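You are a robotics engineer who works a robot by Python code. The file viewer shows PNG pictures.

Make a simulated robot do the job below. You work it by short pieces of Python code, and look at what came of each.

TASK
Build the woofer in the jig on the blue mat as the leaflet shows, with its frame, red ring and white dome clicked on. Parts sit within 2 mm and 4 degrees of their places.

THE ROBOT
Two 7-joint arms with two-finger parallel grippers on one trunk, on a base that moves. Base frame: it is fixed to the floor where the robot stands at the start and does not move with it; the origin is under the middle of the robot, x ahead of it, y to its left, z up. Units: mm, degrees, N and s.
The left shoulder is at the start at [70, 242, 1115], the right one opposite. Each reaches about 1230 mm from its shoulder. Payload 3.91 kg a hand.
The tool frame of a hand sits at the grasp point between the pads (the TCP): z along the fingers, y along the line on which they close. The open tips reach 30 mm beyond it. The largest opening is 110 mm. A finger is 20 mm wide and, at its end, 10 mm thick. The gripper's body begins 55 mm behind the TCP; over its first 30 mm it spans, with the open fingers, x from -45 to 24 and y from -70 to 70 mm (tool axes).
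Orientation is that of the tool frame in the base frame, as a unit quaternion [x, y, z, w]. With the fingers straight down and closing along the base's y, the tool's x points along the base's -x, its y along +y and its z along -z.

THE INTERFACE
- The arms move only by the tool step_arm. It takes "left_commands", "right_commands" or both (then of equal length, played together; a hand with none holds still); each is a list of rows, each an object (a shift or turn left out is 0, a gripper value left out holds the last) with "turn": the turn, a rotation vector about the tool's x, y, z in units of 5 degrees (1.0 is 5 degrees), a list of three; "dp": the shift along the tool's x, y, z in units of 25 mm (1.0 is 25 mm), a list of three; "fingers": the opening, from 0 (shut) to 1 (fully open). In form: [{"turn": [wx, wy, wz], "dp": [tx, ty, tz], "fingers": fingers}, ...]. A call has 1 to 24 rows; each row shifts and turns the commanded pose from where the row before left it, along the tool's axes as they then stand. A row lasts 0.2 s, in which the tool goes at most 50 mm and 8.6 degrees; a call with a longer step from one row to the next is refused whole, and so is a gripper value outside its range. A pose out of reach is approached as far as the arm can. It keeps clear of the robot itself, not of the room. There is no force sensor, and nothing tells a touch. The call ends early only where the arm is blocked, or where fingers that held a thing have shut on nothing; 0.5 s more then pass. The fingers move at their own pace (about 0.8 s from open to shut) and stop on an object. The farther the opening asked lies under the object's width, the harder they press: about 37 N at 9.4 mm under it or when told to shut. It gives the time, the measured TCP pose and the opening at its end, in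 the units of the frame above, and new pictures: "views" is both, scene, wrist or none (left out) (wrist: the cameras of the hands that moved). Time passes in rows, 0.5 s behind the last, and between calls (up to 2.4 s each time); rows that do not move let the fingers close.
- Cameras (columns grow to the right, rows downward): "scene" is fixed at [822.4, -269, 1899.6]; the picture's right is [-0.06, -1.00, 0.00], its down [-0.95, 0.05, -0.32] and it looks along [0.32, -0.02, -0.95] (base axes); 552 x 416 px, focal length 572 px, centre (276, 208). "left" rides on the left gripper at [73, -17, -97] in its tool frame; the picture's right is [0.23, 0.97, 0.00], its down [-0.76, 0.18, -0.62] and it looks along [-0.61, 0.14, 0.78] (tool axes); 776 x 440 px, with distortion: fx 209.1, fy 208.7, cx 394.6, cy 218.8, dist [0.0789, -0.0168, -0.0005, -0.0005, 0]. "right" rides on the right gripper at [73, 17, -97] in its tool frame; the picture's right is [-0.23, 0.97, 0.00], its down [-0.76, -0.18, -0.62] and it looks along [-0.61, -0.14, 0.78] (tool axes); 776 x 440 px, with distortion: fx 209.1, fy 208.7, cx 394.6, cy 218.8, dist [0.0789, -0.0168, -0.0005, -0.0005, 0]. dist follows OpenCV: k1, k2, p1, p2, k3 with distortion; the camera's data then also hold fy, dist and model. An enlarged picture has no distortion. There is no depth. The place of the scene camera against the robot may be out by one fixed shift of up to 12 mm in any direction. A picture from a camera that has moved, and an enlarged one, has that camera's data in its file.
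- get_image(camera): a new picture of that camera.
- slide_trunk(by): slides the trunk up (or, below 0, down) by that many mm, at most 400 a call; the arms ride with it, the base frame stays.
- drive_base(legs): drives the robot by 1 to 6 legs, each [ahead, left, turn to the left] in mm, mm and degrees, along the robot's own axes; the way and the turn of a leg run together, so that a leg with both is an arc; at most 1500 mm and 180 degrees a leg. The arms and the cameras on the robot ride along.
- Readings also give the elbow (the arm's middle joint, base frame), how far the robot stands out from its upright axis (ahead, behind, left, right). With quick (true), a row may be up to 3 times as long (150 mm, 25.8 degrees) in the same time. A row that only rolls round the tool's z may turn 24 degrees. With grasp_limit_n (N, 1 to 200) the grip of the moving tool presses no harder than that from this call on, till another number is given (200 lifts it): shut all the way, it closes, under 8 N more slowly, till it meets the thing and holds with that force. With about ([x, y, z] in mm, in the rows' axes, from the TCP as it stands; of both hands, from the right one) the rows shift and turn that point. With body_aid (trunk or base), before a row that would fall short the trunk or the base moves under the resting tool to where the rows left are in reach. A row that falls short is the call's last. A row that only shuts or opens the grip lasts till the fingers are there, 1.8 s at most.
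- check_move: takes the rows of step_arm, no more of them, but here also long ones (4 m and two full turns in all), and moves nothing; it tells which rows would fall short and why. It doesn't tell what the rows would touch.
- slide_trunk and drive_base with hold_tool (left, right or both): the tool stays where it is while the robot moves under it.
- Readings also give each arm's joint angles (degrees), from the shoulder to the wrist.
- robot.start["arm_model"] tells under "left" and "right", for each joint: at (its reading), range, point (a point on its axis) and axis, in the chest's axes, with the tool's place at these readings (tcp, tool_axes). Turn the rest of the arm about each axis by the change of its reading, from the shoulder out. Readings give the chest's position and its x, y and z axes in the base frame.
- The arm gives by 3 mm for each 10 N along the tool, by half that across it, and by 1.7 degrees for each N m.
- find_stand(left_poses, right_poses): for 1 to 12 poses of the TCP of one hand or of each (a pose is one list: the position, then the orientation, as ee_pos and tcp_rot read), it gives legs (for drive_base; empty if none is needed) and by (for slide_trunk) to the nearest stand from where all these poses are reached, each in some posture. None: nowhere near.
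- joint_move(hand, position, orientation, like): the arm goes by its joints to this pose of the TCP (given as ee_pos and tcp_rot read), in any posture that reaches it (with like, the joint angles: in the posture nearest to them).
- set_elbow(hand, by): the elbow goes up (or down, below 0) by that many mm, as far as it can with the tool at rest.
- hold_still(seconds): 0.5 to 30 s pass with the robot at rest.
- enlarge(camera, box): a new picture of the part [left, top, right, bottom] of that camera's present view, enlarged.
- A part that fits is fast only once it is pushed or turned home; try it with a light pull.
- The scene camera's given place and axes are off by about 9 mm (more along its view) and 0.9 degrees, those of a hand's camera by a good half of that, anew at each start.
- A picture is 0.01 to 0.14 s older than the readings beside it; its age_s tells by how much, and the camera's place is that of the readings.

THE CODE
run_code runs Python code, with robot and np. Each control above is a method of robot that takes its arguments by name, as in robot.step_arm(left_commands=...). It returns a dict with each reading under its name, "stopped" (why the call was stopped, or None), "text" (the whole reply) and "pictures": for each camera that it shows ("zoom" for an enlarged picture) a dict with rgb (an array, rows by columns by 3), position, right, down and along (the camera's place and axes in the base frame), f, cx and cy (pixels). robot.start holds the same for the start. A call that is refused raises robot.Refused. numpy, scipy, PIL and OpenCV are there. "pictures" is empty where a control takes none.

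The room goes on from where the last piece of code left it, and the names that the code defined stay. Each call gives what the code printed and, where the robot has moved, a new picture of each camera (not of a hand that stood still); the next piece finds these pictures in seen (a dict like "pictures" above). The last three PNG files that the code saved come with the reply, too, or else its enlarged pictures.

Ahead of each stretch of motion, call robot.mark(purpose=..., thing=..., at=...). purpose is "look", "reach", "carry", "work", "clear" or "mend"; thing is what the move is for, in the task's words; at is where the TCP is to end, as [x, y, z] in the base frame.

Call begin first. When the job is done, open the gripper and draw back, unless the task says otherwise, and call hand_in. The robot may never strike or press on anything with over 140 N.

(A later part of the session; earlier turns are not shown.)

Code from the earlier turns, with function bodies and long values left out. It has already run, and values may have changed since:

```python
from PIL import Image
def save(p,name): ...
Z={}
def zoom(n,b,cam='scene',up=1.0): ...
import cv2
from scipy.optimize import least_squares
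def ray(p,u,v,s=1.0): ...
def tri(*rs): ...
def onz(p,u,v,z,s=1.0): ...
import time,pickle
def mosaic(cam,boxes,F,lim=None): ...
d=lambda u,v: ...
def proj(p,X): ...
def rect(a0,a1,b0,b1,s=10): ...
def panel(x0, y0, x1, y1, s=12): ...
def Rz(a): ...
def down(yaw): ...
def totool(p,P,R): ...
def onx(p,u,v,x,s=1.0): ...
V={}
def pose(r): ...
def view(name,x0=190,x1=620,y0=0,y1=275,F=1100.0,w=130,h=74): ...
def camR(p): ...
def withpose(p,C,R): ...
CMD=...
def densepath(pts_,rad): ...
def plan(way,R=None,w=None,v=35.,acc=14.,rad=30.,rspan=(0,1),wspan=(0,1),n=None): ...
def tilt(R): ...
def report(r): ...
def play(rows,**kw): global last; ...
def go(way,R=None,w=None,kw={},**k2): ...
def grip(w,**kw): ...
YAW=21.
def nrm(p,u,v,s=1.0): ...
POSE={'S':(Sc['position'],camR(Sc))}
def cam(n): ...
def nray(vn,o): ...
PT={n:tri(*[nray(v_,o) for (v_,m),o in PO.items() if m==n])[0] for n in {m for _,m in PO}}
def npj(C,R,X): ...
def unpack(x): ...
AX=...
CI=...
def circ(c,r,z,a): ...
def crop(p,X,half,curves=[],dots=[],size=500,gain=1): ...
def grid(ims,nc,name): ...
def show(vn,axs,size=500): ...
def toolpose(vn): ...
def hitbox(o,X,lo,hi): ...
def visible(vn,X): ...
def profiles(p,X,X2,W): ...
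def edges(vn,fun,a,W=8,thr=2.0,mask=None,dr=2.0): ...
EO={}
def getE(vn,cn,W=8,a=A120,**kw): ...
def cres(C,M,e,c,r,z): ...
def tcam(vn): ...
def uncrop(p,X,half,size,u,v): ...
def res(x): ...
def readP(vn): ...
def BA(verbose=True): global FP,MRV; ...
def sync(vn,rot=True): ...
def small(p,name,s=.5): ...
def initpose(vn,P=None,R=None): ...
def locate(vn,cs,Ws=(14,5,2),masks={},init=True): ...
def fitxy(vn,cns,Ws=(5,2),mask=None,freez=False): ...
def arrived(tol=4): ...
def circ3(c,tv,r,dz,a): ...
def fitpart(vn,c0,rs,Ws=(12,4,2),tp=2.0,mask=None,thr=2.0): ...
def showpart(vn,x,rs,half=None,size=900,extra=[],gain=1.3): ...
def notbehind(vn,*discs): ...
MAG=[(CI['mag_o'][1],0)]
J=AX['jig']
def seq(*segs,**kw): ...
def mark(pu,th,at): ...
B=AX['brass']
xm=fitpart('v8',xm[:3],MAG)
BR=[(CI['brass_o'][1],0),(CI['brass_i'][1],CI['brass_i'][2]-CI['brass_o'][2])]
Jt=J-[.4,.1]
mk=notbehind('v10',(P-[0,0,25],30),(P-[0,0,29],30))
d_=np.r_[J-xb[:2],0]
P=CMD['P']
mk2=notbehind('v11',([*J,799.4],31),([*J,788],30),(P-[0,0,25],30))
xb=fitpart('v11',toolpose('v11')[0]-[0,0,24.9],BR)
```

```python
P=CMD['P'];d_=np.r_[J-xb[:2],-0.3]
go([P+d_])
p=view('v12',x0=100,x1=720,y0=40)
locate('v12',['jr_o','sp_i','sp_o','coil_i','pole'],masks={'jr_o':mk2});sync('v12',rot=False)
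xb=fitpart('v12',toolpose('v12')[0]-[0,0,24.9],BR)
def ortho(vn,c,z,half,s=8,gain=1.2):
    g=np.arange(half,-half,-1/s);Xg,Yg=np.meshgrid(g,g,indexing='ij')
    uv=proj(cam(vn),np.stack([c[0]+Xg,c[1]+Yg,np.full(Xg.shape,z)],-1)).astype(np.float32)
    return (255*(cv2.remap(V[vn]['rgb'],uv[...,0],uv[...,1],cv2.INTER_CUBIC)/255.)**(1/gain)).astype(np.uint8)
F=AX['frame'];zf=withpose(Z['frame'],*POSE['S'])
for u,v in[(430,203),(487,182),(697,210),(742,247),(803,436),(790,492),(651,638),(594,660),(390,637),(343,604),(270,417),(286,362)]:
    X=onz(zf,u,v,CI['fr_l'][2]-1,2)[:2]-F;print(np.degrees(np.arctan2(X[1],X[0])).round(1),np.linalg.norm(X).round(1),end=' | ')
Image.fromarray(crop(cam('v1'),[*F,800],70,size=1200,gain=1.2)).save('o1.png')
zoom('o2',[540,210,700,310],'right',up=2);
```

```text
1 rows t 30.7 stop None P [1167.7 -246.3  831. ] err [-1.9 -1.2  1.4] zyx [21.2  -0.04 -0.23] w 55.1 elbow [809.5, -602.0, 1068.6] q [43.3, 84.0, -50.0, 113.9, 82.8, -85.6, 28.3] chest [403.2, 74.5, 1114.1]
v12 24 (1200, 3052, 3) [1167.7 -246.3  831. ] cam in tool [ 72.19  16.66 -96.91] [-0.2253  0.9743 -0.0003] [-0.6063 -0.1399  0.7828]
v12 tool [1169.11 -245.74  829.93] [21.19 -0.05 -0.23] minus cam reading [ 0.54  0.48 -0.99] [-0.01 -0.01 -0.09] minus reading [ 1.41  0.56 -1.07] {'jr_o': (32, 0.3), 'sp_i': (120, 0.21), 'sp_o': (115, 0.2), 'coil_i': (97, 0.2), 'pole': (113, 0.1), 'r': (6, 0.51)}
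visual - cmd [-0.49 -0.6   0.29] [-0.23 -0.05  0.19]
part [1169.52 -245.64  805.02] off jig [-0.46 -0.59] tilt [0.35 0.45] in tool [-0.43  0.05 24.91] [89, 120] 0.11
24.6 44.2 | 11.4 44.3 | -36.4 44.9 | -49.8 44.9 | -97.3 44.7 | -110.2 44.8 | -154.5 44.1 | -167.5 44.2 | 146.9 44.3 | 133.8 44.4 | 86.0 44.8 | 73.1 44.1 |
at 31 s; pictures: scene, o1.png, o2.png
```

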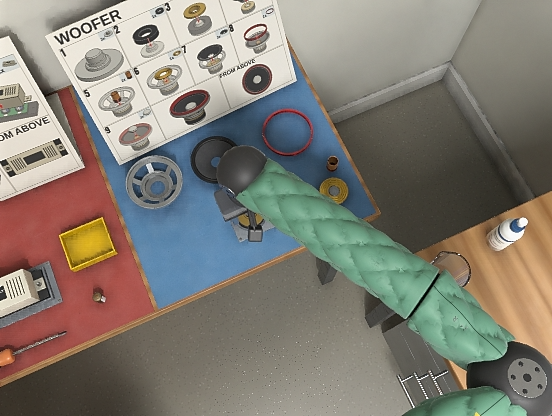

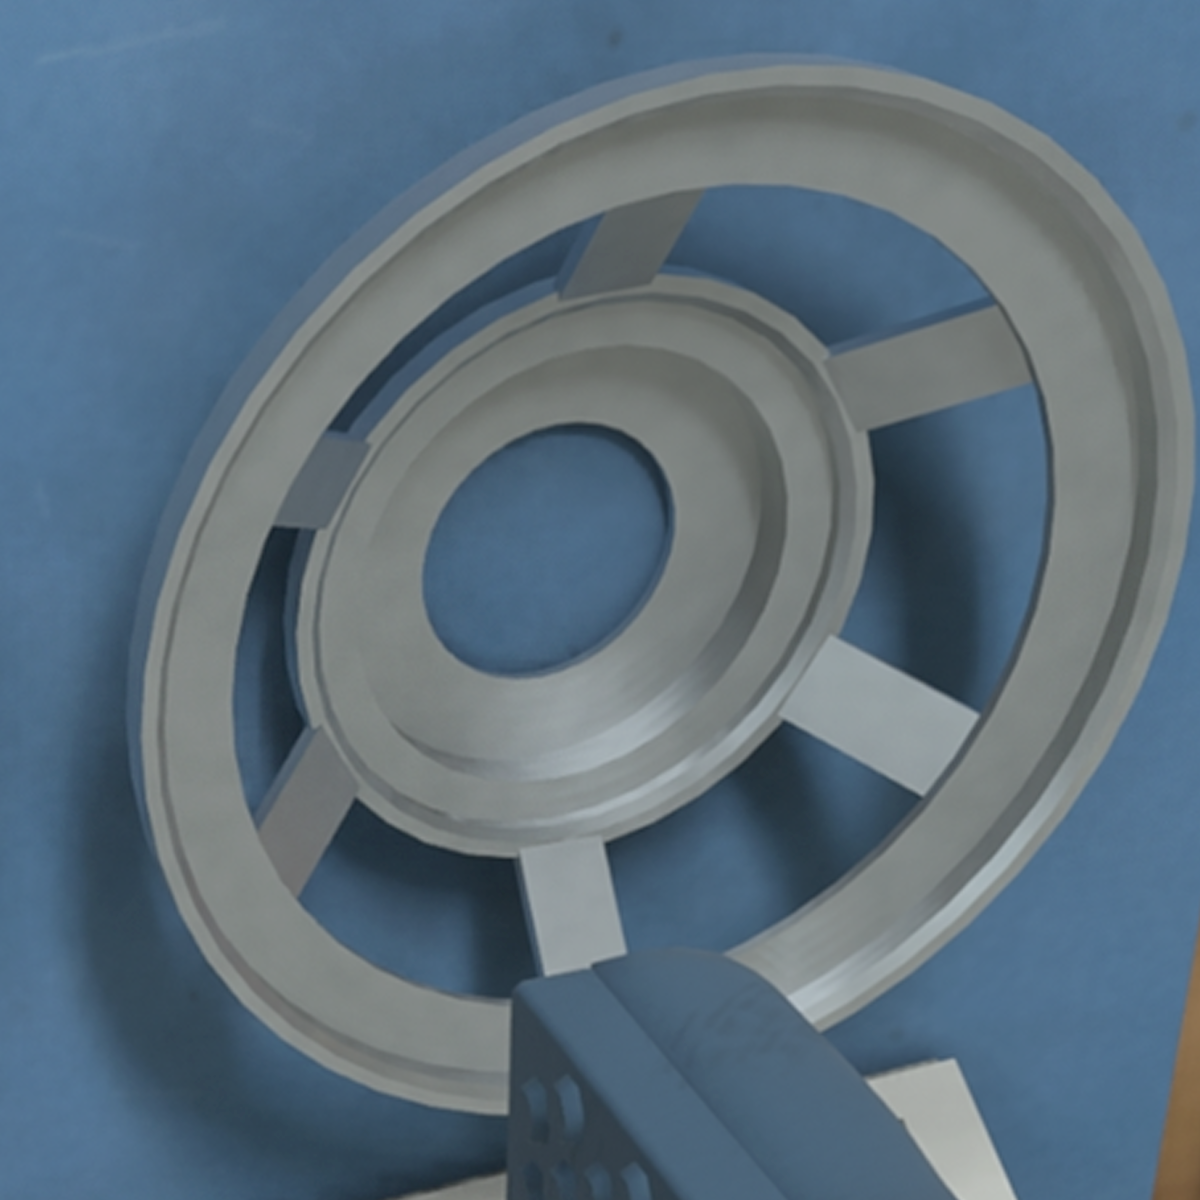

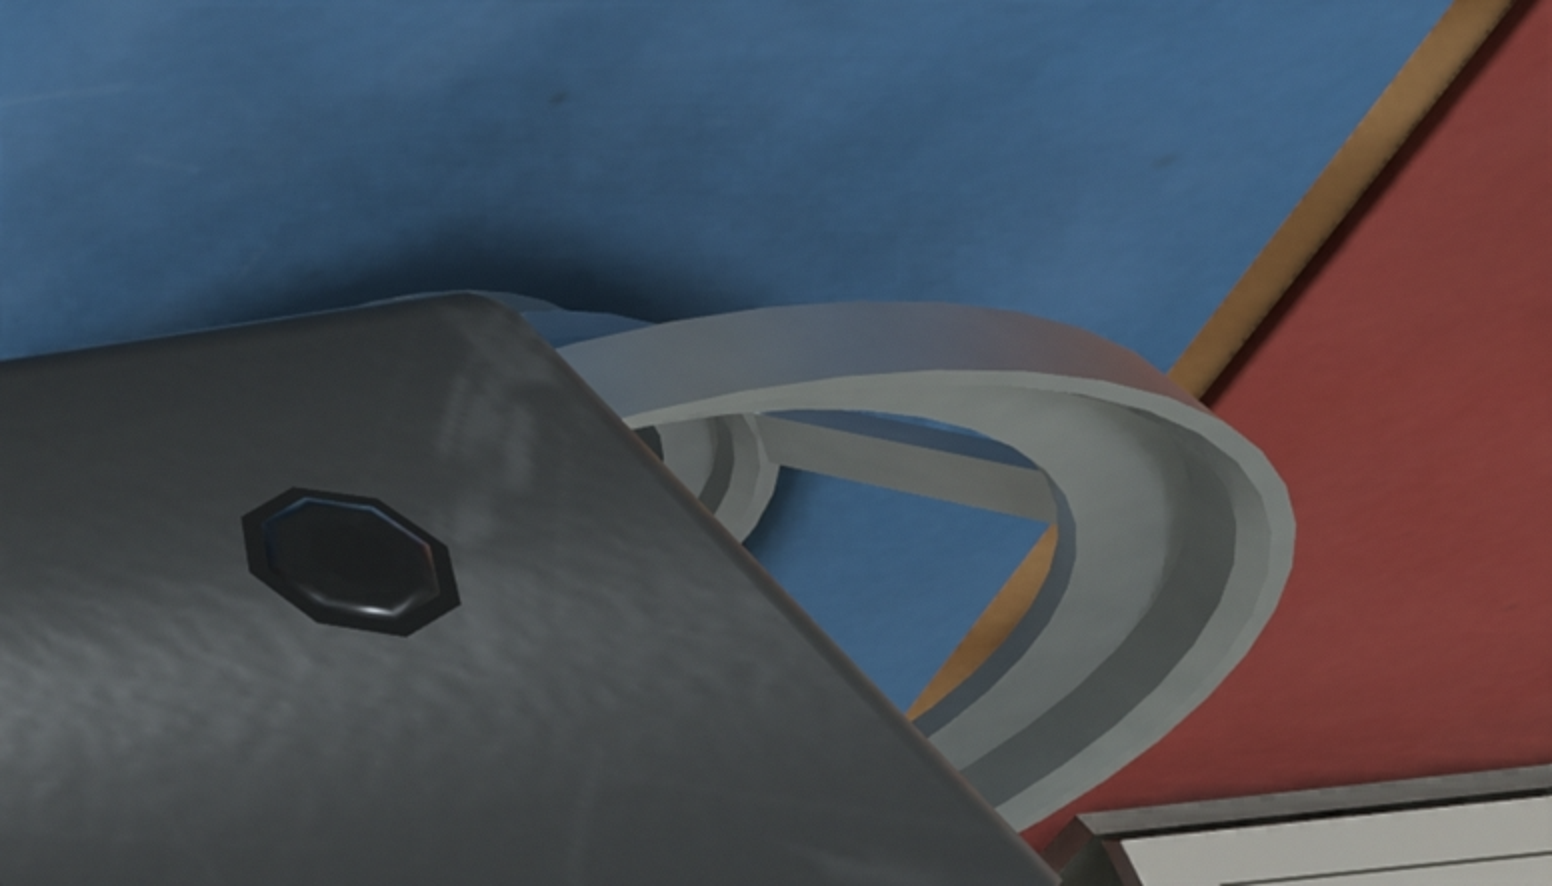

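```python
p=view('v13',x0=100,x1=720,y0=40)
locate('v13',['jr_o','sp_i','sp_o','coil_i','pole'],masks={'jr_o':mk2})
xb=fitpart('v13',toolpose('v13')[0]-[0,0,24.9],BR)
for v_ in('v10','v11','v12','v13'):
    AX['t']=AX['magJ'].copy();CI['t']=['t',*CI['magJ'][1:]];fitxy(v_,['t'],mask=notbehind(v_,(toolpose(v_)[0]-[0,0,25],28.8),(toolpose(v_)[0]-[0,0,29],28.8)));EO.pop((v_,'t'))
Image.fromarray(showpart('v13',xb,BR,half=40,size=1000,extra=['jr_o','magJ','pole'])).save('o1.png')
```

```text
v13 24 (1200, 3052, 3) [1167.7 -246.3  831. ] cam in tool [ 72.19  16.66 -96.91] [-0.2253  0.9743 -0.0003] [-0.6063 -0.1399  0.7828]
v13 tool [1169.12 -245.74  829.93] [21.19 -0.05 -0.23] minus cam reading [ 0.55  0.48 -0.99] [-0.01 -0.01 -0.09] minus reading [ 1.42  0.56 -1.07] {'jr_o': (33, 0.32), 'sp_i': (120, 0.2), 'sp_o': (115, 0.19), 'coil_i': (97, 0.2), 'pole': (113, 0.09), 'r': (6, 0.51)}
part [1169.52 -245.64  805.02] off jig [-0.46 -0.59] tilt [0.34 0.45] in tool [-0.43  0.05 24.9 ] [89, 120] 0.11
t [1169.93 -244.96] [np.float64(799.4)] 27 0.2
t [1169.92 -244.89] [np.float64(799.4)] 32 0.13
t [1169.92 -244.88] [np.float64(799.4)] 9 0.13
t [1169.92 -244.89] [np.float64(799.4)] 9 0.19
at 31 s; pictures: o1.png
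```

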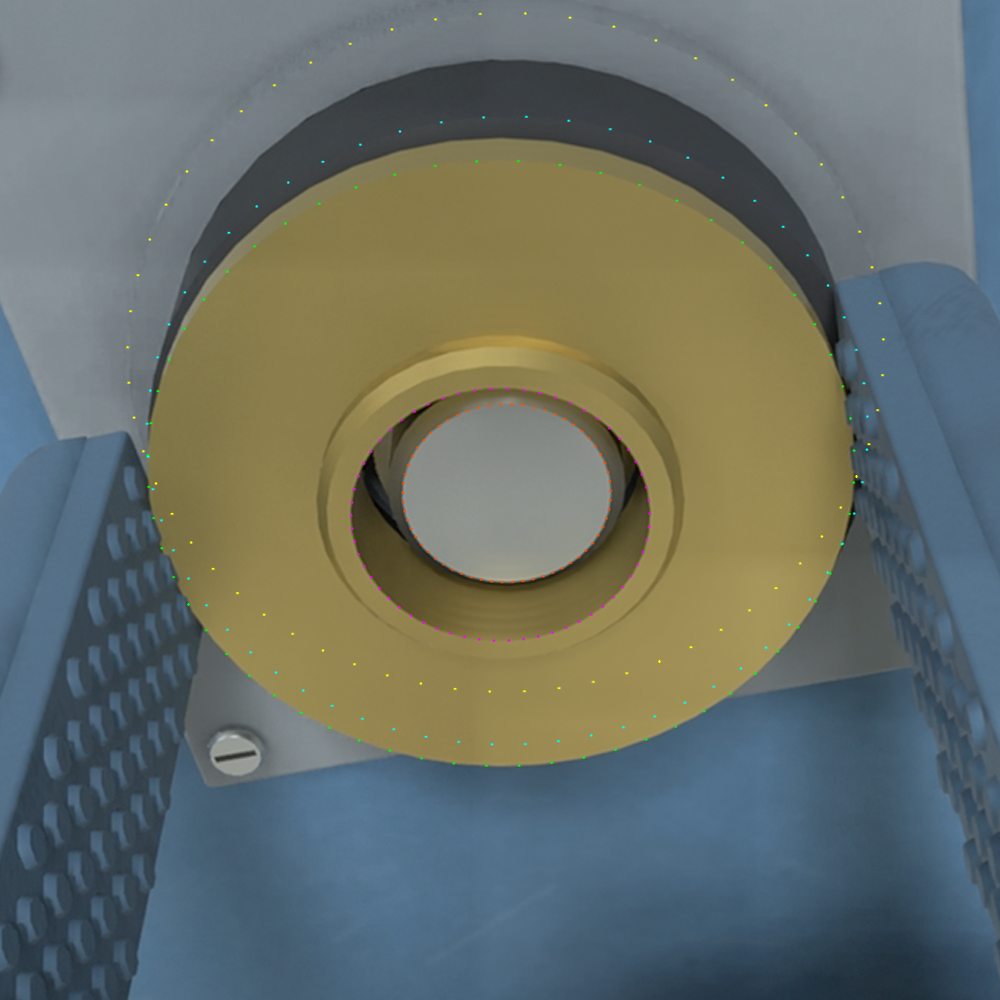

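```python
for key in [kk for kk in EO if kk[0] in('v12','v13')]:del EO[key]
del POSE['v12'],POSE['v13']
P=CMD['P'];mark("clear","brass top plate",P)
seq(dict(way=[P+[.35,.45,0]]),dict(w=66))
mark("reach","frame",[*F,831])
P=CMD['P'];go([[P[0],P[1],870],[*F,870],[*F,858]],down(18.5),55,v=32,acc=11,rad=25,wspan=(.3,.8),rspan=(.15,.9))
p=view('v14',x0=60,x1=640,y0=0)
locate('v14',['fr_o','fr_l','cone_o','cone_s','ring_o','ring_i','jr_o','magJ'],masks={'jr_o':notbehind('v14',([*J,799.4],31),([*J,788],30)),'magJ':notbehind('v14',([*J,803.4],29))});sync('v14',rot=False)
xb=fitpart('v14',[*J,803.4],BR);small(p,'o1.png',.6)
```

```text
2 rows t 31.4 stop None P [1168.  -245.5  831.9] err [-1.5 -0.2  2. ] zyx [21.32  0.07 -0.25] w 65.9 elbow [809.9, -599.2, 1070.9] q [43.3, 83.9, -50.0, 113.8, 82.9, -85.8, 28.3] chest [403.1, 74.5, 1114.1]
11 rows t 34.1 stop None P [1239.8  -57.2  859.8] err [-1.7  0.6  1.8] zyx [18.53 -0.06 -0.34] w 54.1 elbow [946.6, -465.2, 970.8] q [55.9, 60.5, -52.1, 105.5, 75.7, -100.9, 40.5] chest [403.4, 75.9, 1113.9]
v14 25 (1387, 2868, 3) [1239.8  -57.2  859.8] cam in tool [ 72.19  16.86 -94.33] [-0.2263  0.9741 -0.0026] [-0.6076 -0.1391  0.782 ]
v14 tool [1241.41  -56.68  857.08] [18.56 -0.11 -0.18] minus cam reading [ 0.68  0.15 -0.17] [0.01 0.02 0.02] minus reading [ 1.61  0.52 -2.72] {'fr_o': (93, 0.32), 'fr_l': (89, 0.16), 'cone_o': (70, 1.87), 'cone_s': (95, 1.66), 'ring_o': (91, 0.14), 'ring_i': (94, 0.29), 'jr_o': (26, 0.36), 'magJ': (30, 0.24), 'r': (6, 0.14)}
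visual - cmd [-0.06  1.12 -0.92] [-0.18 -0.11  0.06]
part [1169.66 -245.74  803.07] off jig [-0.32 -0.7 ] tilt [-0.01 -0.19] in tool [ 128.24 -156.19   54.47] [35, 0] 0.16
at 34 s; pictures: scene, right, o1.png
```

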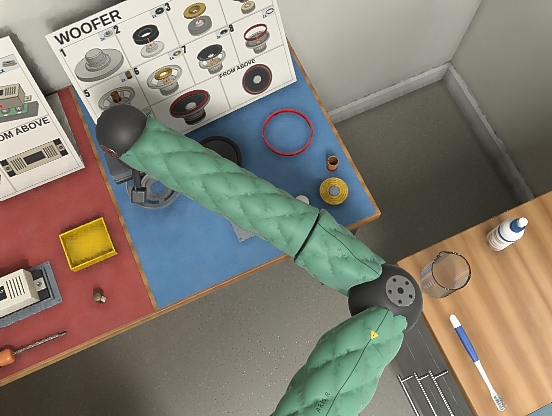

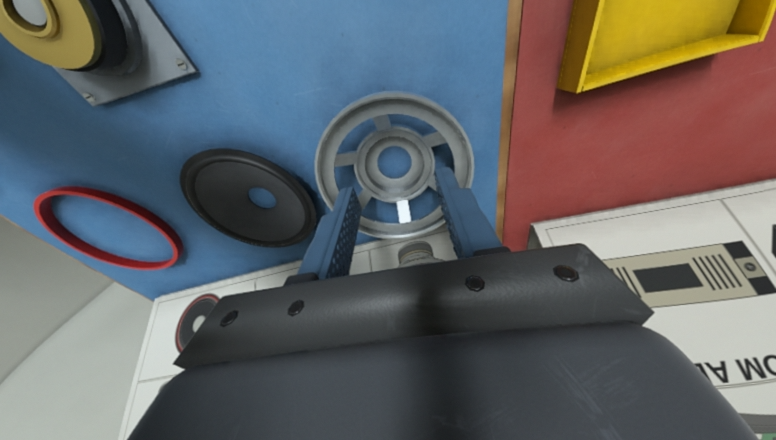

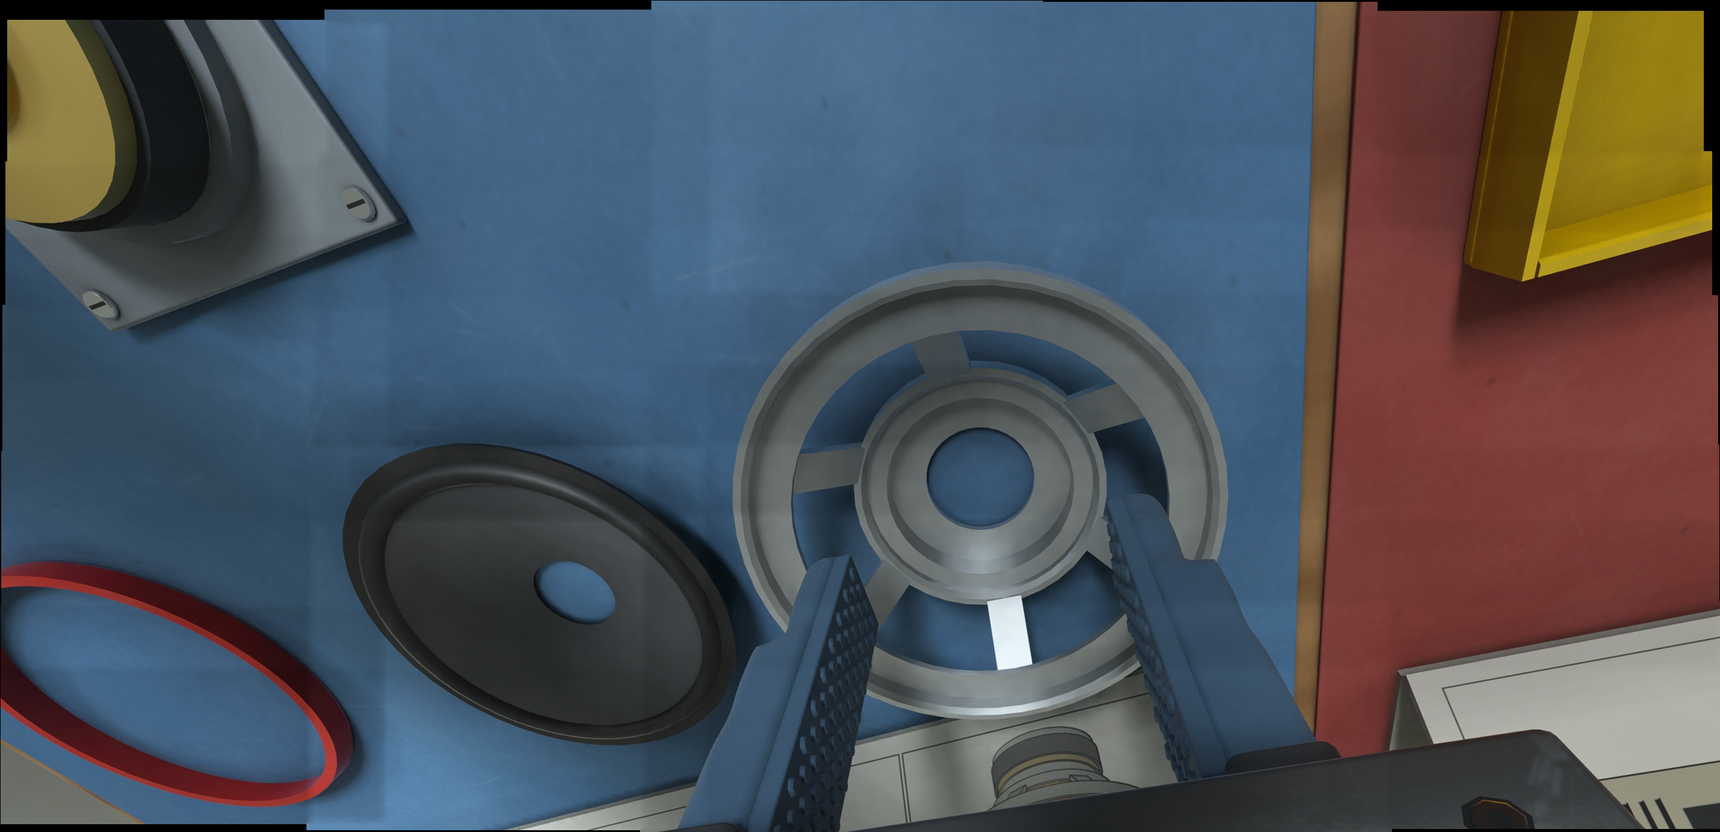

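```python
def initcirc(ax,obs,r,z):
    def f(x):return np.concatenate([cres(POSE[v_][0],POSE[v_][1].as_matrix(),np.array(e),AX[ax],x[0],x[1])*V[v_]['f'] for v_,e in obs.items()])
    s=least_squares(f,[r,z]);print(s.x,s.fun.round(1));return [ax,*s.x]
n14=lambda L:[nrm(V['v14'],u,v,.6) for u,v in L];nS=lambda L:[nrm(Z['frame'],u,v,2) for u,v in L]
CI['fr_c']=initcirc('frame',{'v14':n14([(950,601),(1060,580),(861,488)]),'S':nS([(590,274),(420,337),(364,490)])},32,794)
CI['fr_s']=initcirc('frame',{'v14':n14([(980,398),(887,485),(1073,485)]),'S':nS([(417,460),(560,601),(709,460),(570,328)])},24.5,791)
CI['fr_h']=initcirc('frame',{'v14':n14([(980,428),(926.5,480),(1034,480),(980,530)]),'S':nS([(486,480),(570,561),(660,480)])},15,780)
for v_ in('S','v1','v14'):
    for c in('fr_c','fr_s','fr_h'):getE(v_,c,2,dr=1)
for key in [kk for kk in EO if kk[0] in('v4','v5','v7','v9','v10')]:del EO[key]
OLD={v_:POSE.pop(v_) for v_ in('v4','v5','v7','v9','v10')}
t=time.time();BA();print(time.time()-t)
grid(show('v14',['frame','cone'],900),2,'o1.png')
```

```text
[ 31.05053346 797.08534822] [-2.4  2.1 -2.5  1.6  0.3  4.2]
[ 24.80631955 788.98011682] [-0.1  0.7 -0.6  0.4  0.1  0.  -0.4]
[ 14.87064277 781.56689761] [-0.4  0.1 -0.3  0.3 -0.6  0.6  0.8]
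mount [ 0.042  0.345 -0.049] [ 74.32  15.47 -97.44   9.74   1.04   9.9    4.53] mat 778.39
brass_i [1110.64  -80.76] d 23.43 h 10.77 {}
brass_o [1110.64  -80.76] d 55.97 h 7.76 {}
coil_i [1266.76 -418.59] d 19.80 h 31.69 {}
cone_o [1290.79 -180.26] d 106.03 h 16.79 {'v14': (70, 0.75)}
cone_s [1290.79 -180.26] d 86.00 h 17.03 {'v14': (95, 0.68)}
dome [1188.4  -349.38] d 30.04 h 12.72 {}
fr_c [1240.72  -57.71] d 62.50 h 18.50 {'S': (95, 1.1), 'v1': (81, 1.28), 'v14': (56, 1.78)}
fr_h [1240.72  -57.71] d 29.79 h 3.55 {}
fr_l [1240.72  -57.71] d 89.71 h 33.62 {}
fr_o [1240.72  -57.71] d 112.81 h 39.65 {}
fr_s [1240.72  -57.71] d 49.79 h 11.56 {}
jr_o [1169.52 -244.55] d 65.88 h 9.24 {'v11': (40, 0.62)}
magJ [1169.39 -241.4 ] d 57.92 h 24.34 {}
mag_o [1089.89 -162.69] d 58.96 h 12.70 {}
pole [1169.52 -244.55] d 16.77 h 25.77 {}
ring_i [1348.47 -332.06] d 98.91 h 9.45 {}
ring_o [1348.47 -332.06] d 106.17 h 9.46 {}
sp_i [1208.95 -416.82] d 23.82 h 13.23 {}
sp_o [1208.95 -416.82] d 58.05 h 12.95 {}
yoke_o [1169.52 -244.55] d 56.00 h 9.73 {}
v1 [1236.48 -205.8  1054.1 ] [21.04  0.09  0.05] minus reading [-0.26  1.25 -0.24 -0.05  0.03 -0.02]
v2 [1091.57 -161.03  862.69] [21.01 -0.09 -0.17] minus reading [-0.46  0.03  0.96  0.18 -0.09 -0.03]
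v3 [1090.18 -162.87  820.78] [21.06 -0.2  -0.08] minus reading [-0.21 -0.09 -0.07 -0.07  0.06  0.02]
v6 [1169.05 -245.57  841.47] [20.72  0.15  0.14] minus reading [ 0.93 -0.2   0.17  0.03 -0.02  0.06]
v8 [1111.39  -80.16  829.42] [20.71  0.24  0.13] minus reading [ 1.28 -0.23 -0.31  0.1  -0.05  0.  ]
v11 [1169.73 -243.74  830.31] [21.19 -0.08 -0.25] minus reading [-1.06 -0.69 -0.71 -0.06  0.04 -0.1 ]
v14 [1240.8   -56.62  857.55] [18.59 -0.08 -0.16] minus reading [0.07 0.22 0.31 0.04 0.05 0.05]
9.95394229888916
at 34 s; pictures: o1.png
```

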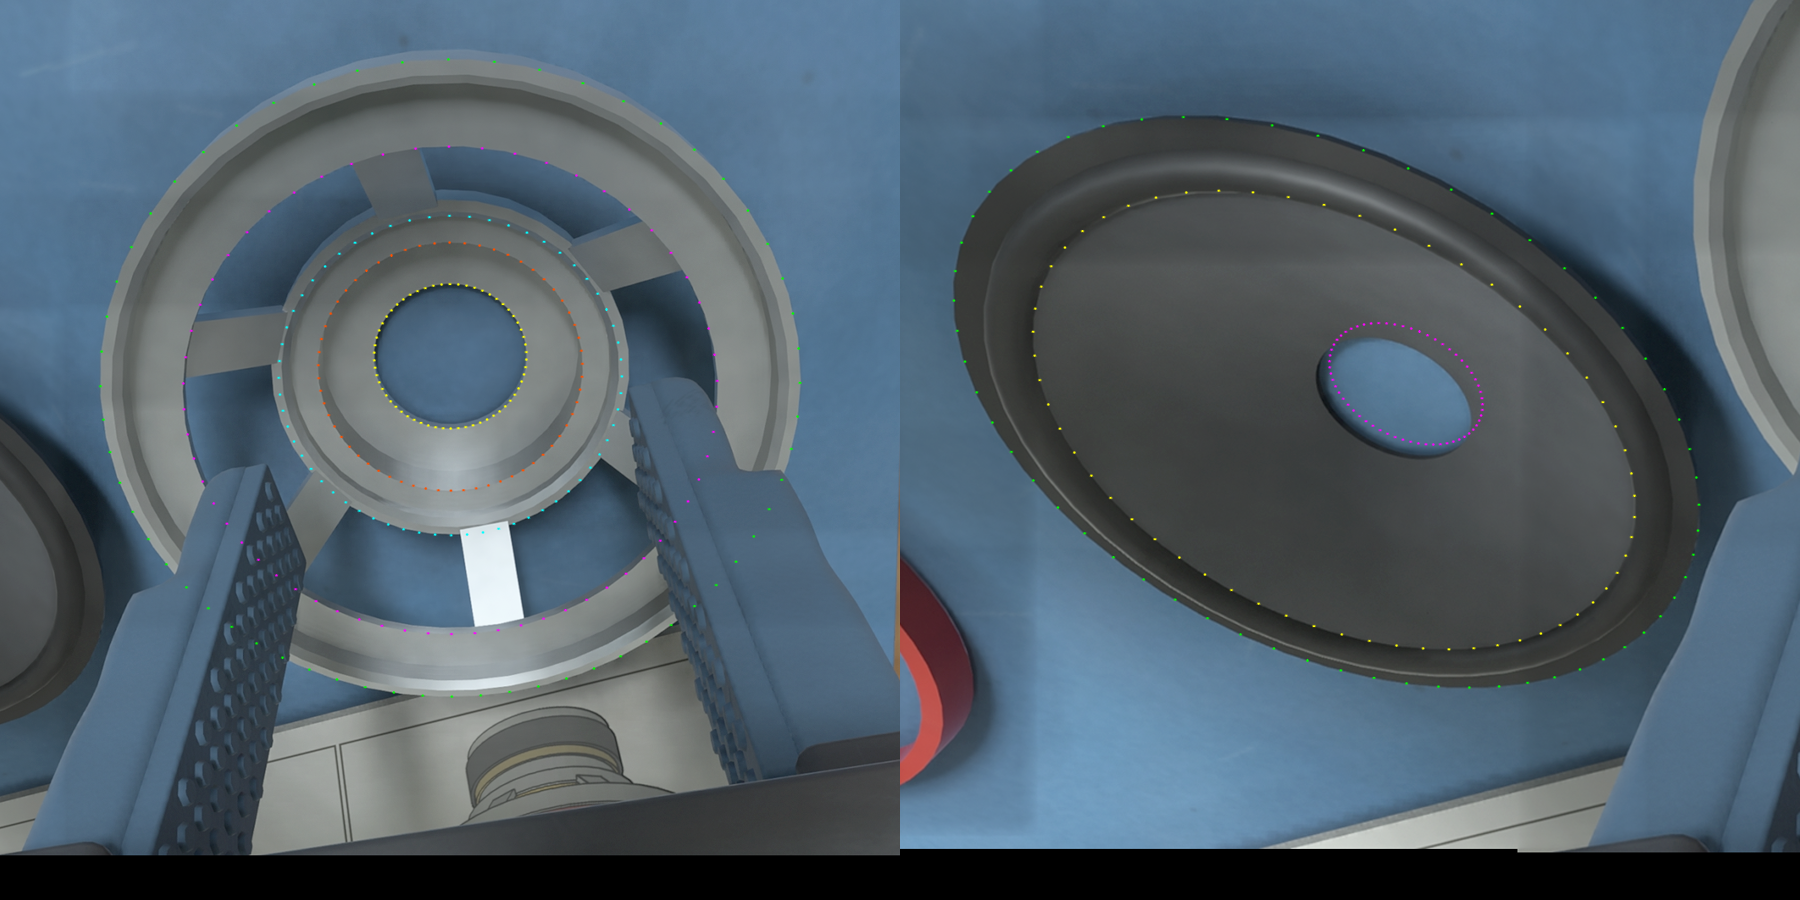

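```python
for key in [kk for kk in EO if kk[1]=='fr_c' or kk in(('v14','cone_o'),('v14','cone_s'),('v14','magJ'))]:del EO[key]
AX['magJ']=AX['jig'].copy();CI['magJ']=['magJ',CI['mag_o'][1],CI['yoke_o'][2]+12];getE('v8','magJ',4)
BA();J=AX['jig'];F=AX['frame']
CO=[(CI['cone_o'][1],0)]
for vv in(['S','v1'],['v14'],['S','v1','v14']):xc=fitpart(vv,[*AX['cone'],CI['cone_o'][2]+.5],CO,Ws=(4,2),tp=10)
CI['fr_c']=['frame',32,CI['fr_s'][2]+4]
grid(show('v14',['frame'],900)+show('S',['frame'],900),2,'o1.png')
```

```text
mount [ 0.03   0.345 -0.048] [ 74.35  15.48 -97.42   9.74   1.04   9.9    4.53] mat 778.4
brass_i [1110.66  -80.76] d 23.43 h 10.76 {}
brass_o [1110.66  -80.76] d 55.97 h 7.75 {}
coil_i [1266.77 -418.58] d 19.80 h 31.69 {}
cone_o [1291.   -180.21] d 106.14 h 16.25 {}
cone_s [1291.   -180.21] d 86.04 h 16.59 {}
dome [1188.41 -349.38] d 30.04 h 12.72 {}
fr_h [1240.71  -57.71] d 29.78 h 3.68 {}
fr_l [1240.71  -57.71] d 89.69 h 33.71 {}
fr_o [1240.71  -57.71] d 112.78 h 39.73 {}
fr_s [1240.71  -57.71] d 49.77 h 11.67 {}
jr_o [1169.54 -244.55] d 65.89 h 9.22 {'v11': (40, 0.62)}
magJ [1167.37 -242.05] d 58.03 h 23.67 {}
mag_o [1089.9  -162.69] d 58.96 h 12.68 {}
pole [1169.54 -244.55] d 16.77 h 25.76 {}
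ring_i [1348.43 -332.03] d 98.91 h 9.60 {}
ring_o [1348.43 -332.03] d 106.17 h 9.62 {}
sp_i [1208.96 -416.8 ] d 23.82 h 13.23 {}
sp_o [1208.96 -416.8 ] d 58.04 h 12.95 {}
yoke_o [1169.54 -244.55] d 56.00 h 9.72 {}
v1 [1236.42 -205.84 1054.12] [21.04  0.08  0.06] minus reading [-0.32  1.21 -0.22 -0.05  0.03 -0.02]
v2 [1091.59 -161.03  862.68] [21.01 -0.08 -0.17] minus reading [-0.44  0.03  0.95  0.18 -0.09 -0.02]
v3 [1090.2  -162.87  820.77] [21.06 -0.19 -0.08] minus reading [-0.19 -0.09 -0.07 -0.07  0.07  0.02]
v6 [1169.07 -245.57  841.46] [20.72  0.15  0.14] minus reading [ 0.95 -0.2   0.16  0.03 -0.01  0.06]
v8 [1111.4   -80.16  829.42] [20.71  0.24  0.14] minus reading [ 1.3  -0.23 -0.31  0.1  -0.05  0.01]
v11 [1169.76 -243.74  830.3 ] [21.19 -0.07 -0.25] minus reading [-1.03 -0.69 -0.72 -0.07  0.04 -0.1 ]
v14 [1240.8   -56.6   857.56] [18.59 -0.11 -0.17] minus reading [0.07 0.23 0.32 0.03 0.02 0.05]
part [1291.22 -180.15  793.98] off jig [121.68  64.4 ] tilt [ 0.1  -0.46]  [120, 120] 0.13
part [1291.2  -180.57  794.99] off jig [121.66  63.98] tilt [-0.    0.08] in tool [  -8.21 -133.35   63.03] [105] 0.15
part [1290.84 -180.34  795.35] off jig [121.3   64.21] tilt [0.15 0.14]  [120, 120, 105] 0.31
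at 34 s; pictures: o1.png
```

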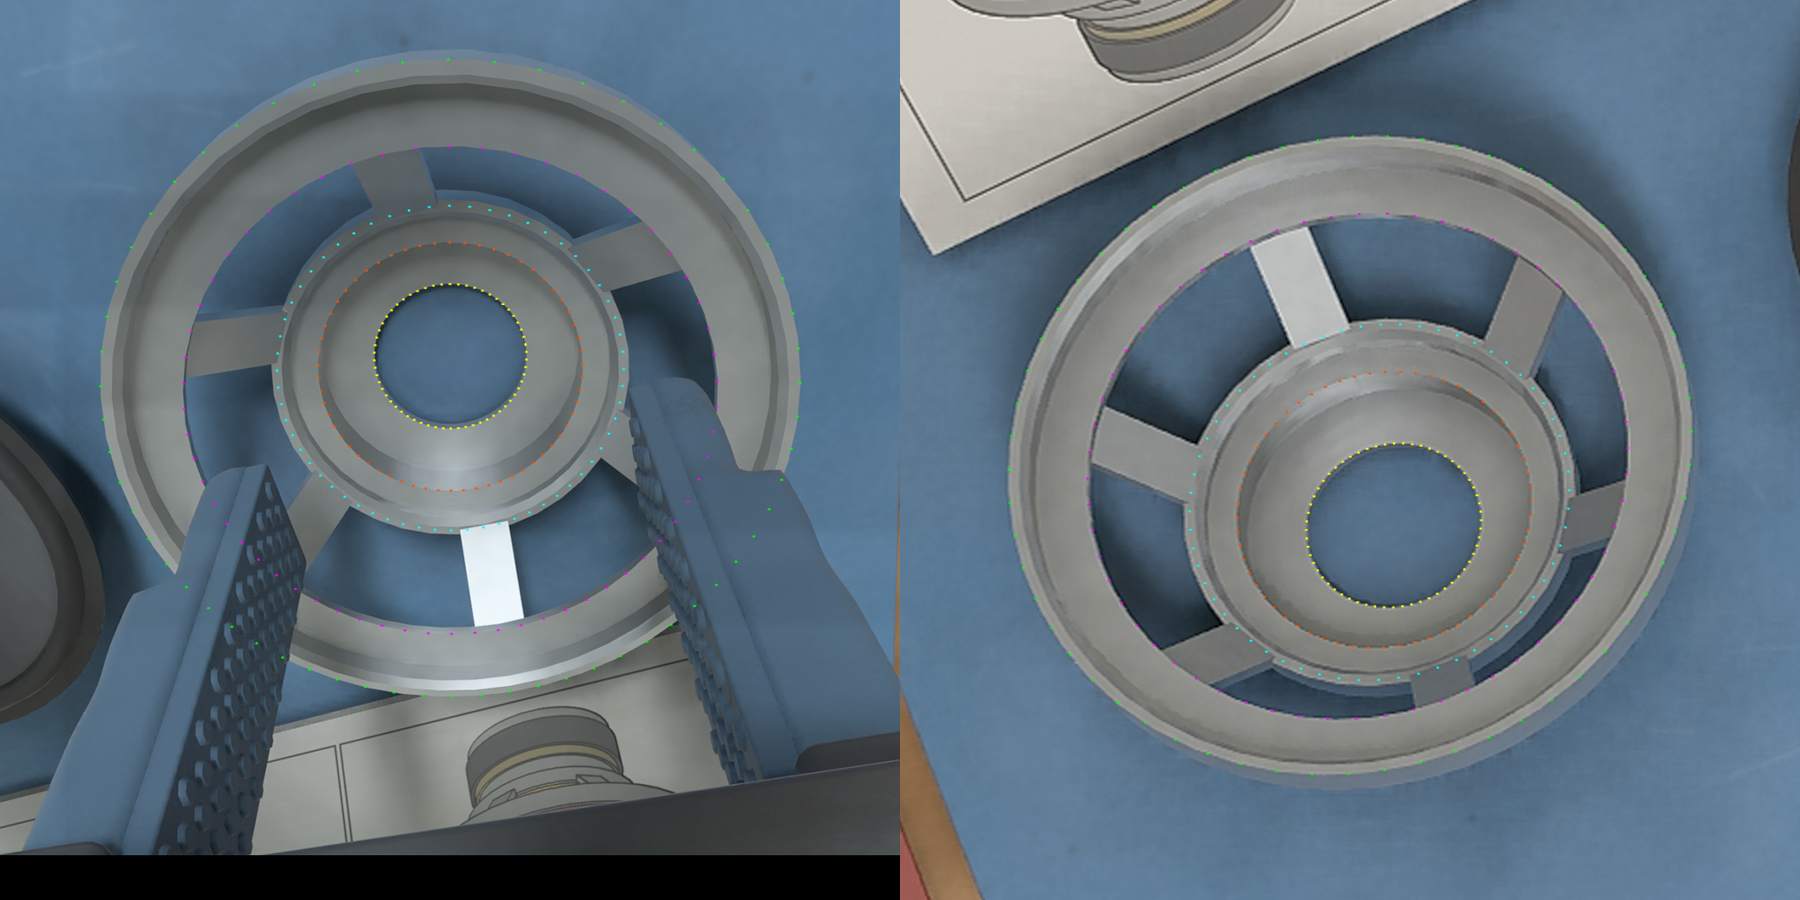

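```python
EO.pop(('v8','magJ'),None)
ZM=779.1;AX['magJ']=J.copy();CI['magJ']=['magJ',CI['mag_o'][1],CI['yoke_o'][2]+12];CI['fr_c'][1]=32.9
sync('v14',rot=False)
go([[*F,831]],v=11,acc=7)
if arrived(): grip(78,grasp_limit_n=35)
p=view('v15',x0=40,x1=640,y0=0)
AX['cone']=np.array([1291.2,-180.57]);CI['cone_o'][2]=795.0
jm=lambda v_:notbehind(v_,([*J,800],31),([*J,788],30),([*J,804],29))
locate('v15',['fr_o','fr_l','fr_s','fr_h','cone_o','ring_o','jr_o'],masks={'jr_o':jm('v15'),'cone_o':notbehind('v15',([*F,818],58),([*F,810],58))});sync('v15',rot=False)
FR=[(CI[c][1],CI[c][2]-CI['fr_h'][2]) for c in('fr_h','fr_s','fr_l','fr_o')]
xf=fitpart('v15',[*F,CI['fr_h'][2]],FR);Image.fromarray(showpart('v15',xf,FR,size=1100)).save('o1.png')
```

```text
visual - cmd [-0.61  0.08  0.48] [-0.17 -0.11  0.09]
4 rows t 35.2 stop None P [1240.8  -59.4  832.5] err [ 0.1 -1.7  1.5] zyx [18.53 -0.06 -0.34] w 54.1 elbow [940.2, -467.9, 959.4] q [54.1, 60.6, -52.6, 105.1, 74.4, -98.8, 40.0] chest [403.3, 75.9, 1113.9]
t 40.4 stop None P [1239.2  -59.5  832.2] err [-1.5 -1.8  1.2] zyx [18.53  0.06 -0.36] w 70.4 elbow [940.2, -467.9, 959.4] q [54.1, 60.5, -52.6, 105.1, 74.5, -98.9, 40.1] chest [403.3, 75.9, 1113.9]
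v15 25 (1385, 2966, 3) [1239.2  -59.5  832.2] cam in tool [ 72.57  17.58 -95.79] [-0.2241  0.9745 -0.0018] [-0.6084 -0.1383  0.7816]
v15 tool [1239.62  -58.14  831.41] [18.72 -0.1  -0.14] minus cam reading [0.03 0.32 0.27] [ 0.11 -0.04  0.05] minus reading [ 0.42  1.36 -0.79] {'fr_o': (89, 0.26), 'fr_l': (87, 0.21), 'fr_s': (120, 0.15), 'fr_h': (120, 0.12), 'cone_o': (76, 0.54), 'ring_o': (45, 0.42), 'jr_o': (27, 0.39), 'r': (6, 0.3)}
visual - cmd [-1.09 -0.43  0.41] [-0.15 -0.1   0.22]
part [1240.74  -57.73  782.06] off jig [ 71.2  186.82] tilt [-0.06 -0.05] in tool [-1.15  0.18 49.34] [120, 119, 87, 88] 0.16
at 41 s; pictures: scene, right, o1.png
```

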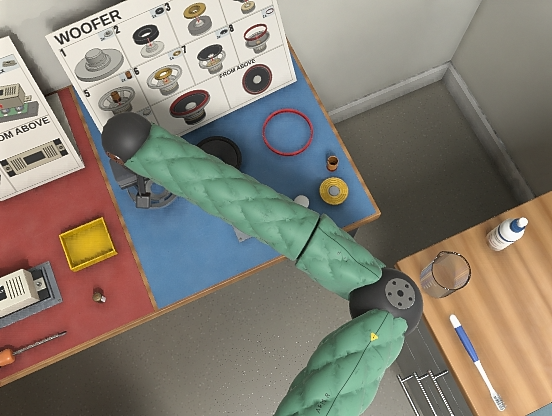

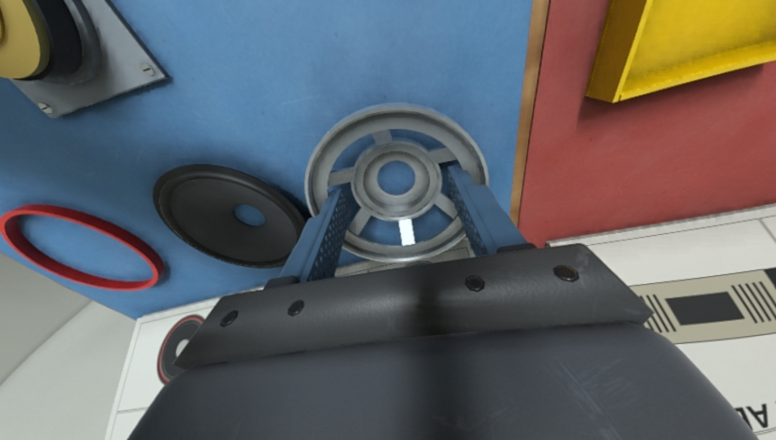

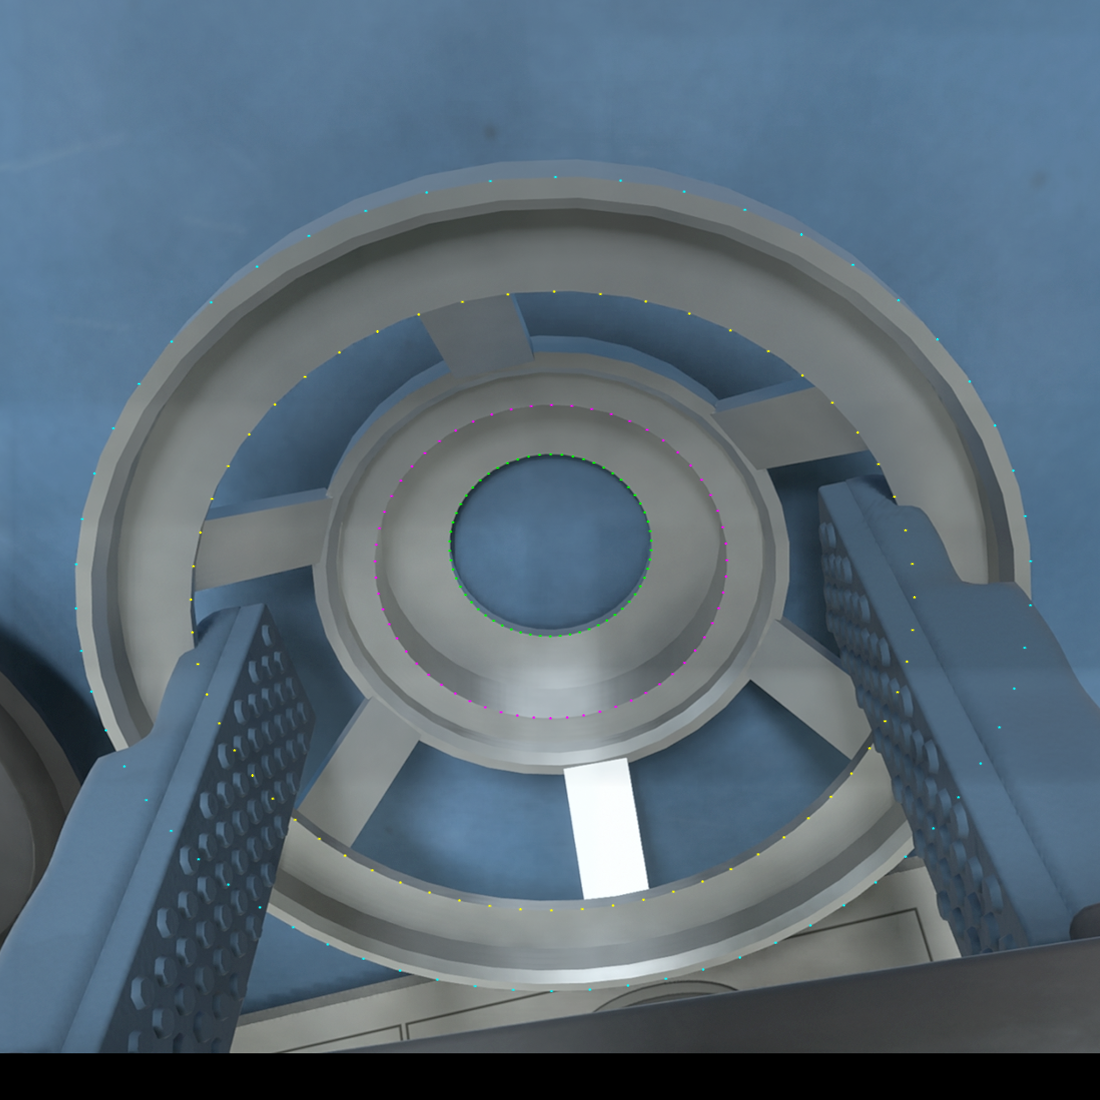

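```python
mark("carry","frame",[J[0]-1.1,J[1]-.5,856.5])
P=CMD['P'];go([P+[0,0,14]],v=8,acc=7)
p=view('v16',x0=40,x1=640,y0=0)
locate('v16',['cone_o','ring_o','ring_i','jr_o'],masks={'jr_o':jm('v16'),'cone_o':notbehind('v16',([*F,832],58),([*F,824],58))})
xf=fitpart('v16',toolpose('v16')[0]+[1.1,.5,-49.3],FR);Image.fromarray(showpart('v16',xf,FR,size=700)).save('o1.png')
```

```text
3 rows t 42.1 stop None P [1239.7  -58.4  845.9] err [ 0.1 -0.3  0.5] zyx [18.53  0.06 -0.36] w 70.4 elbow [944.7, -462.8, 970.8] q [55.5, 60.8, -53.2, 105.3, 75.4, -99.4, 40.3] chest [403.4, 76.0, 1114.2]
v16 25 (1385, 2966, 3) [1239.7  -58.4  845.9] cam in tool [ 74.28  16.88 -95.48] [-0.2259  0.9741 -0.0023] [-0.6091 -0.1394  0.7808]
v16 tool [1240.65  -58.55  844.56] [18.57 -0.02 -0.18] minus cam reading [ 1.84  0.1  -0.07] [0.04 0.1  0.01] minus reading [ 0.95 -0.15 -1.34] {'cone_o': (84, 0.15), 'ring_o': (75, 0.12), 'ring_i': (86, 0.13), 'jr_o': (30, 0.27), 'r': (6, 0.18)}
part [1241.7   -58.17  795.21] off jig [ 72.16 186.39] tilt [-0.1   0.02] in tool [-1.15  0.18 49.35] [120, 118, 87, 87] 0.15
at 43 s; pictures: scene, right, o1.png
```

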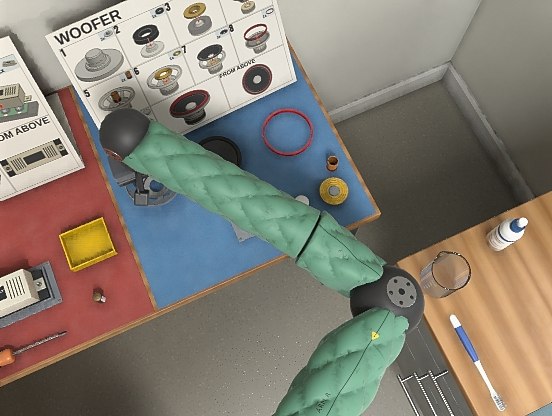

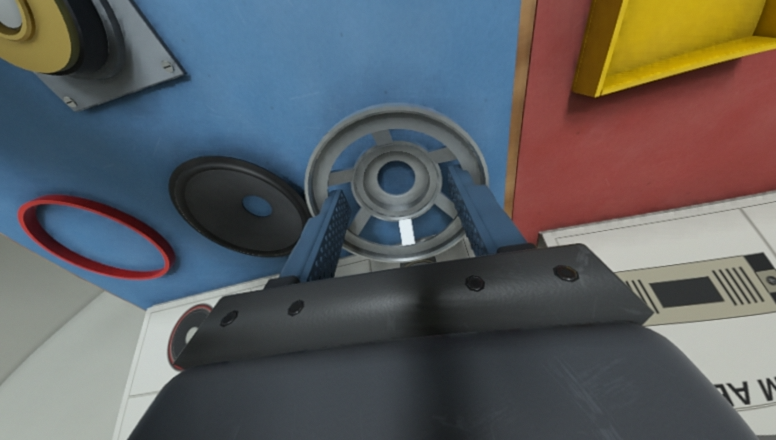

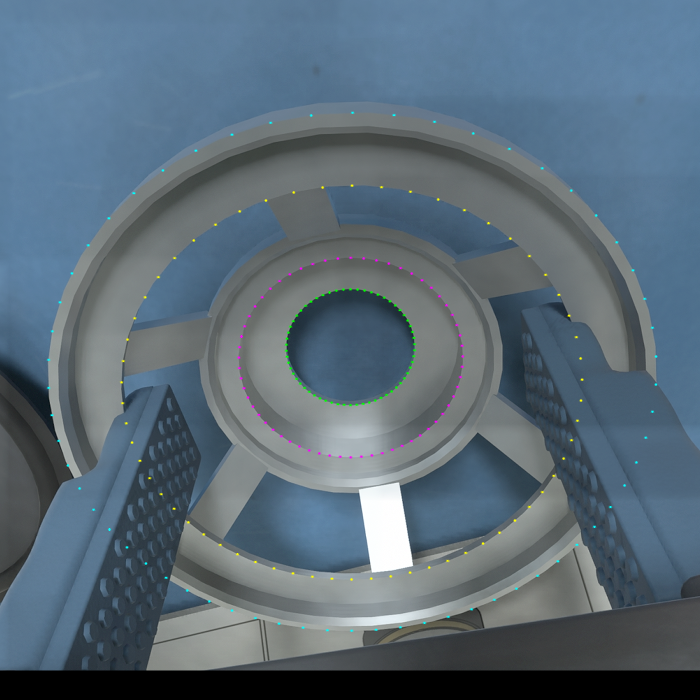

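```python
dj=(PT['sC']-PT['sB'])+(PT['sD']-PT['sA']);YJ=np.degrees(np.arctan2(dj[1],dj[0]));print(YJ);YAW=YJ+.2
for s_ in 'ABCD':
    AX['s'+s_]=PT['s'+s_][:2].copy();CI['s'+s_]=['s'+s_,2.95,PT['s'+s_][2]]
sync('v16',rot=False);P=CMD['P'];Jt=J-[1.0,.6]+[-.3,-.5]
go([[P[0],P[1],880],[*Jt,880],[*Jt,864]],down(YAW),v=28,acc=9,rad=25,rspan=(.15,.85))
p=view('v17',x0=100,x1=640,y0=30)
def fm(vn):
    P=readP(vn)[0]+[1,.5,0];return notbehind(vn,(P-[0,0,13],60),(P-[0,0,21],60),(P-[0,0,52],32))
locate('v17',['sA','sB','sp_i','sp_o','coil_i','ring_o','ring_i','cone_o'],masks={'all':fm('v17')});sync('v17',rot=False)
xf=fitpart('v17',toolpose('v17')[0]+[1.1,.5,-49.3],FR);Image.fromarray(showpart('v17',xf,FR,size=1100,extra=['pole','jr_o','sA','sB'])).save('o1.png')
```

```text
21.11520951577708
visual - cmd [ 1.03 -0.4  -0.84] [-0.18 -0.02  0.07]
12 rows t 47.5 stop None P [1168.1 -246.4  866.9] err [-0.1 -0.7  2.9] zyx [21.32 -0.11  0.02] w 70.4 elbow [807.2, -604.7, 1080.8] q [45.9, 84.8, -49.3, 114.5, 84.9, -88.1, 28.3] chest [402.9, 73.0, 1113.2]
v17 20 (1248, 2687, 3) [1168.1 -246.4  866.9] cam in tool [ 72.68  17.34 -94.65] [-0.2289  0.9734 -0.    ] [-0.6072 -0.1427  0.7816]
v17 tool [1168.49 -245.75  865.05] [21.06 -0.15  0.15] minus cam reading [-0.01  0.39  0.35] [ 0.12  0.07 -0.11] minus reading [ 0.39  0.65 -1.85] {'sA': (21, 0.44), 'sp_i': (120, 0.12), 'sp_o': (110, 0.19), 'coil_i': (120, 0.15), 'ring_o': (12, 0.8), 'r': (6, 0.44)}
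visual - cmd [ 0.25 -0.1   1.05] [ 0.15 -0.15 -0.26]
part [1169.65 -245.07  815.71] off jig [ 0.11 -0.52] tilt [ 0.26 -0.12] in tool [-1.16  0.14 49.35] [116, 119, 85, 89] 0.16
at 48 s; pictures: scene, right, o1.png
```

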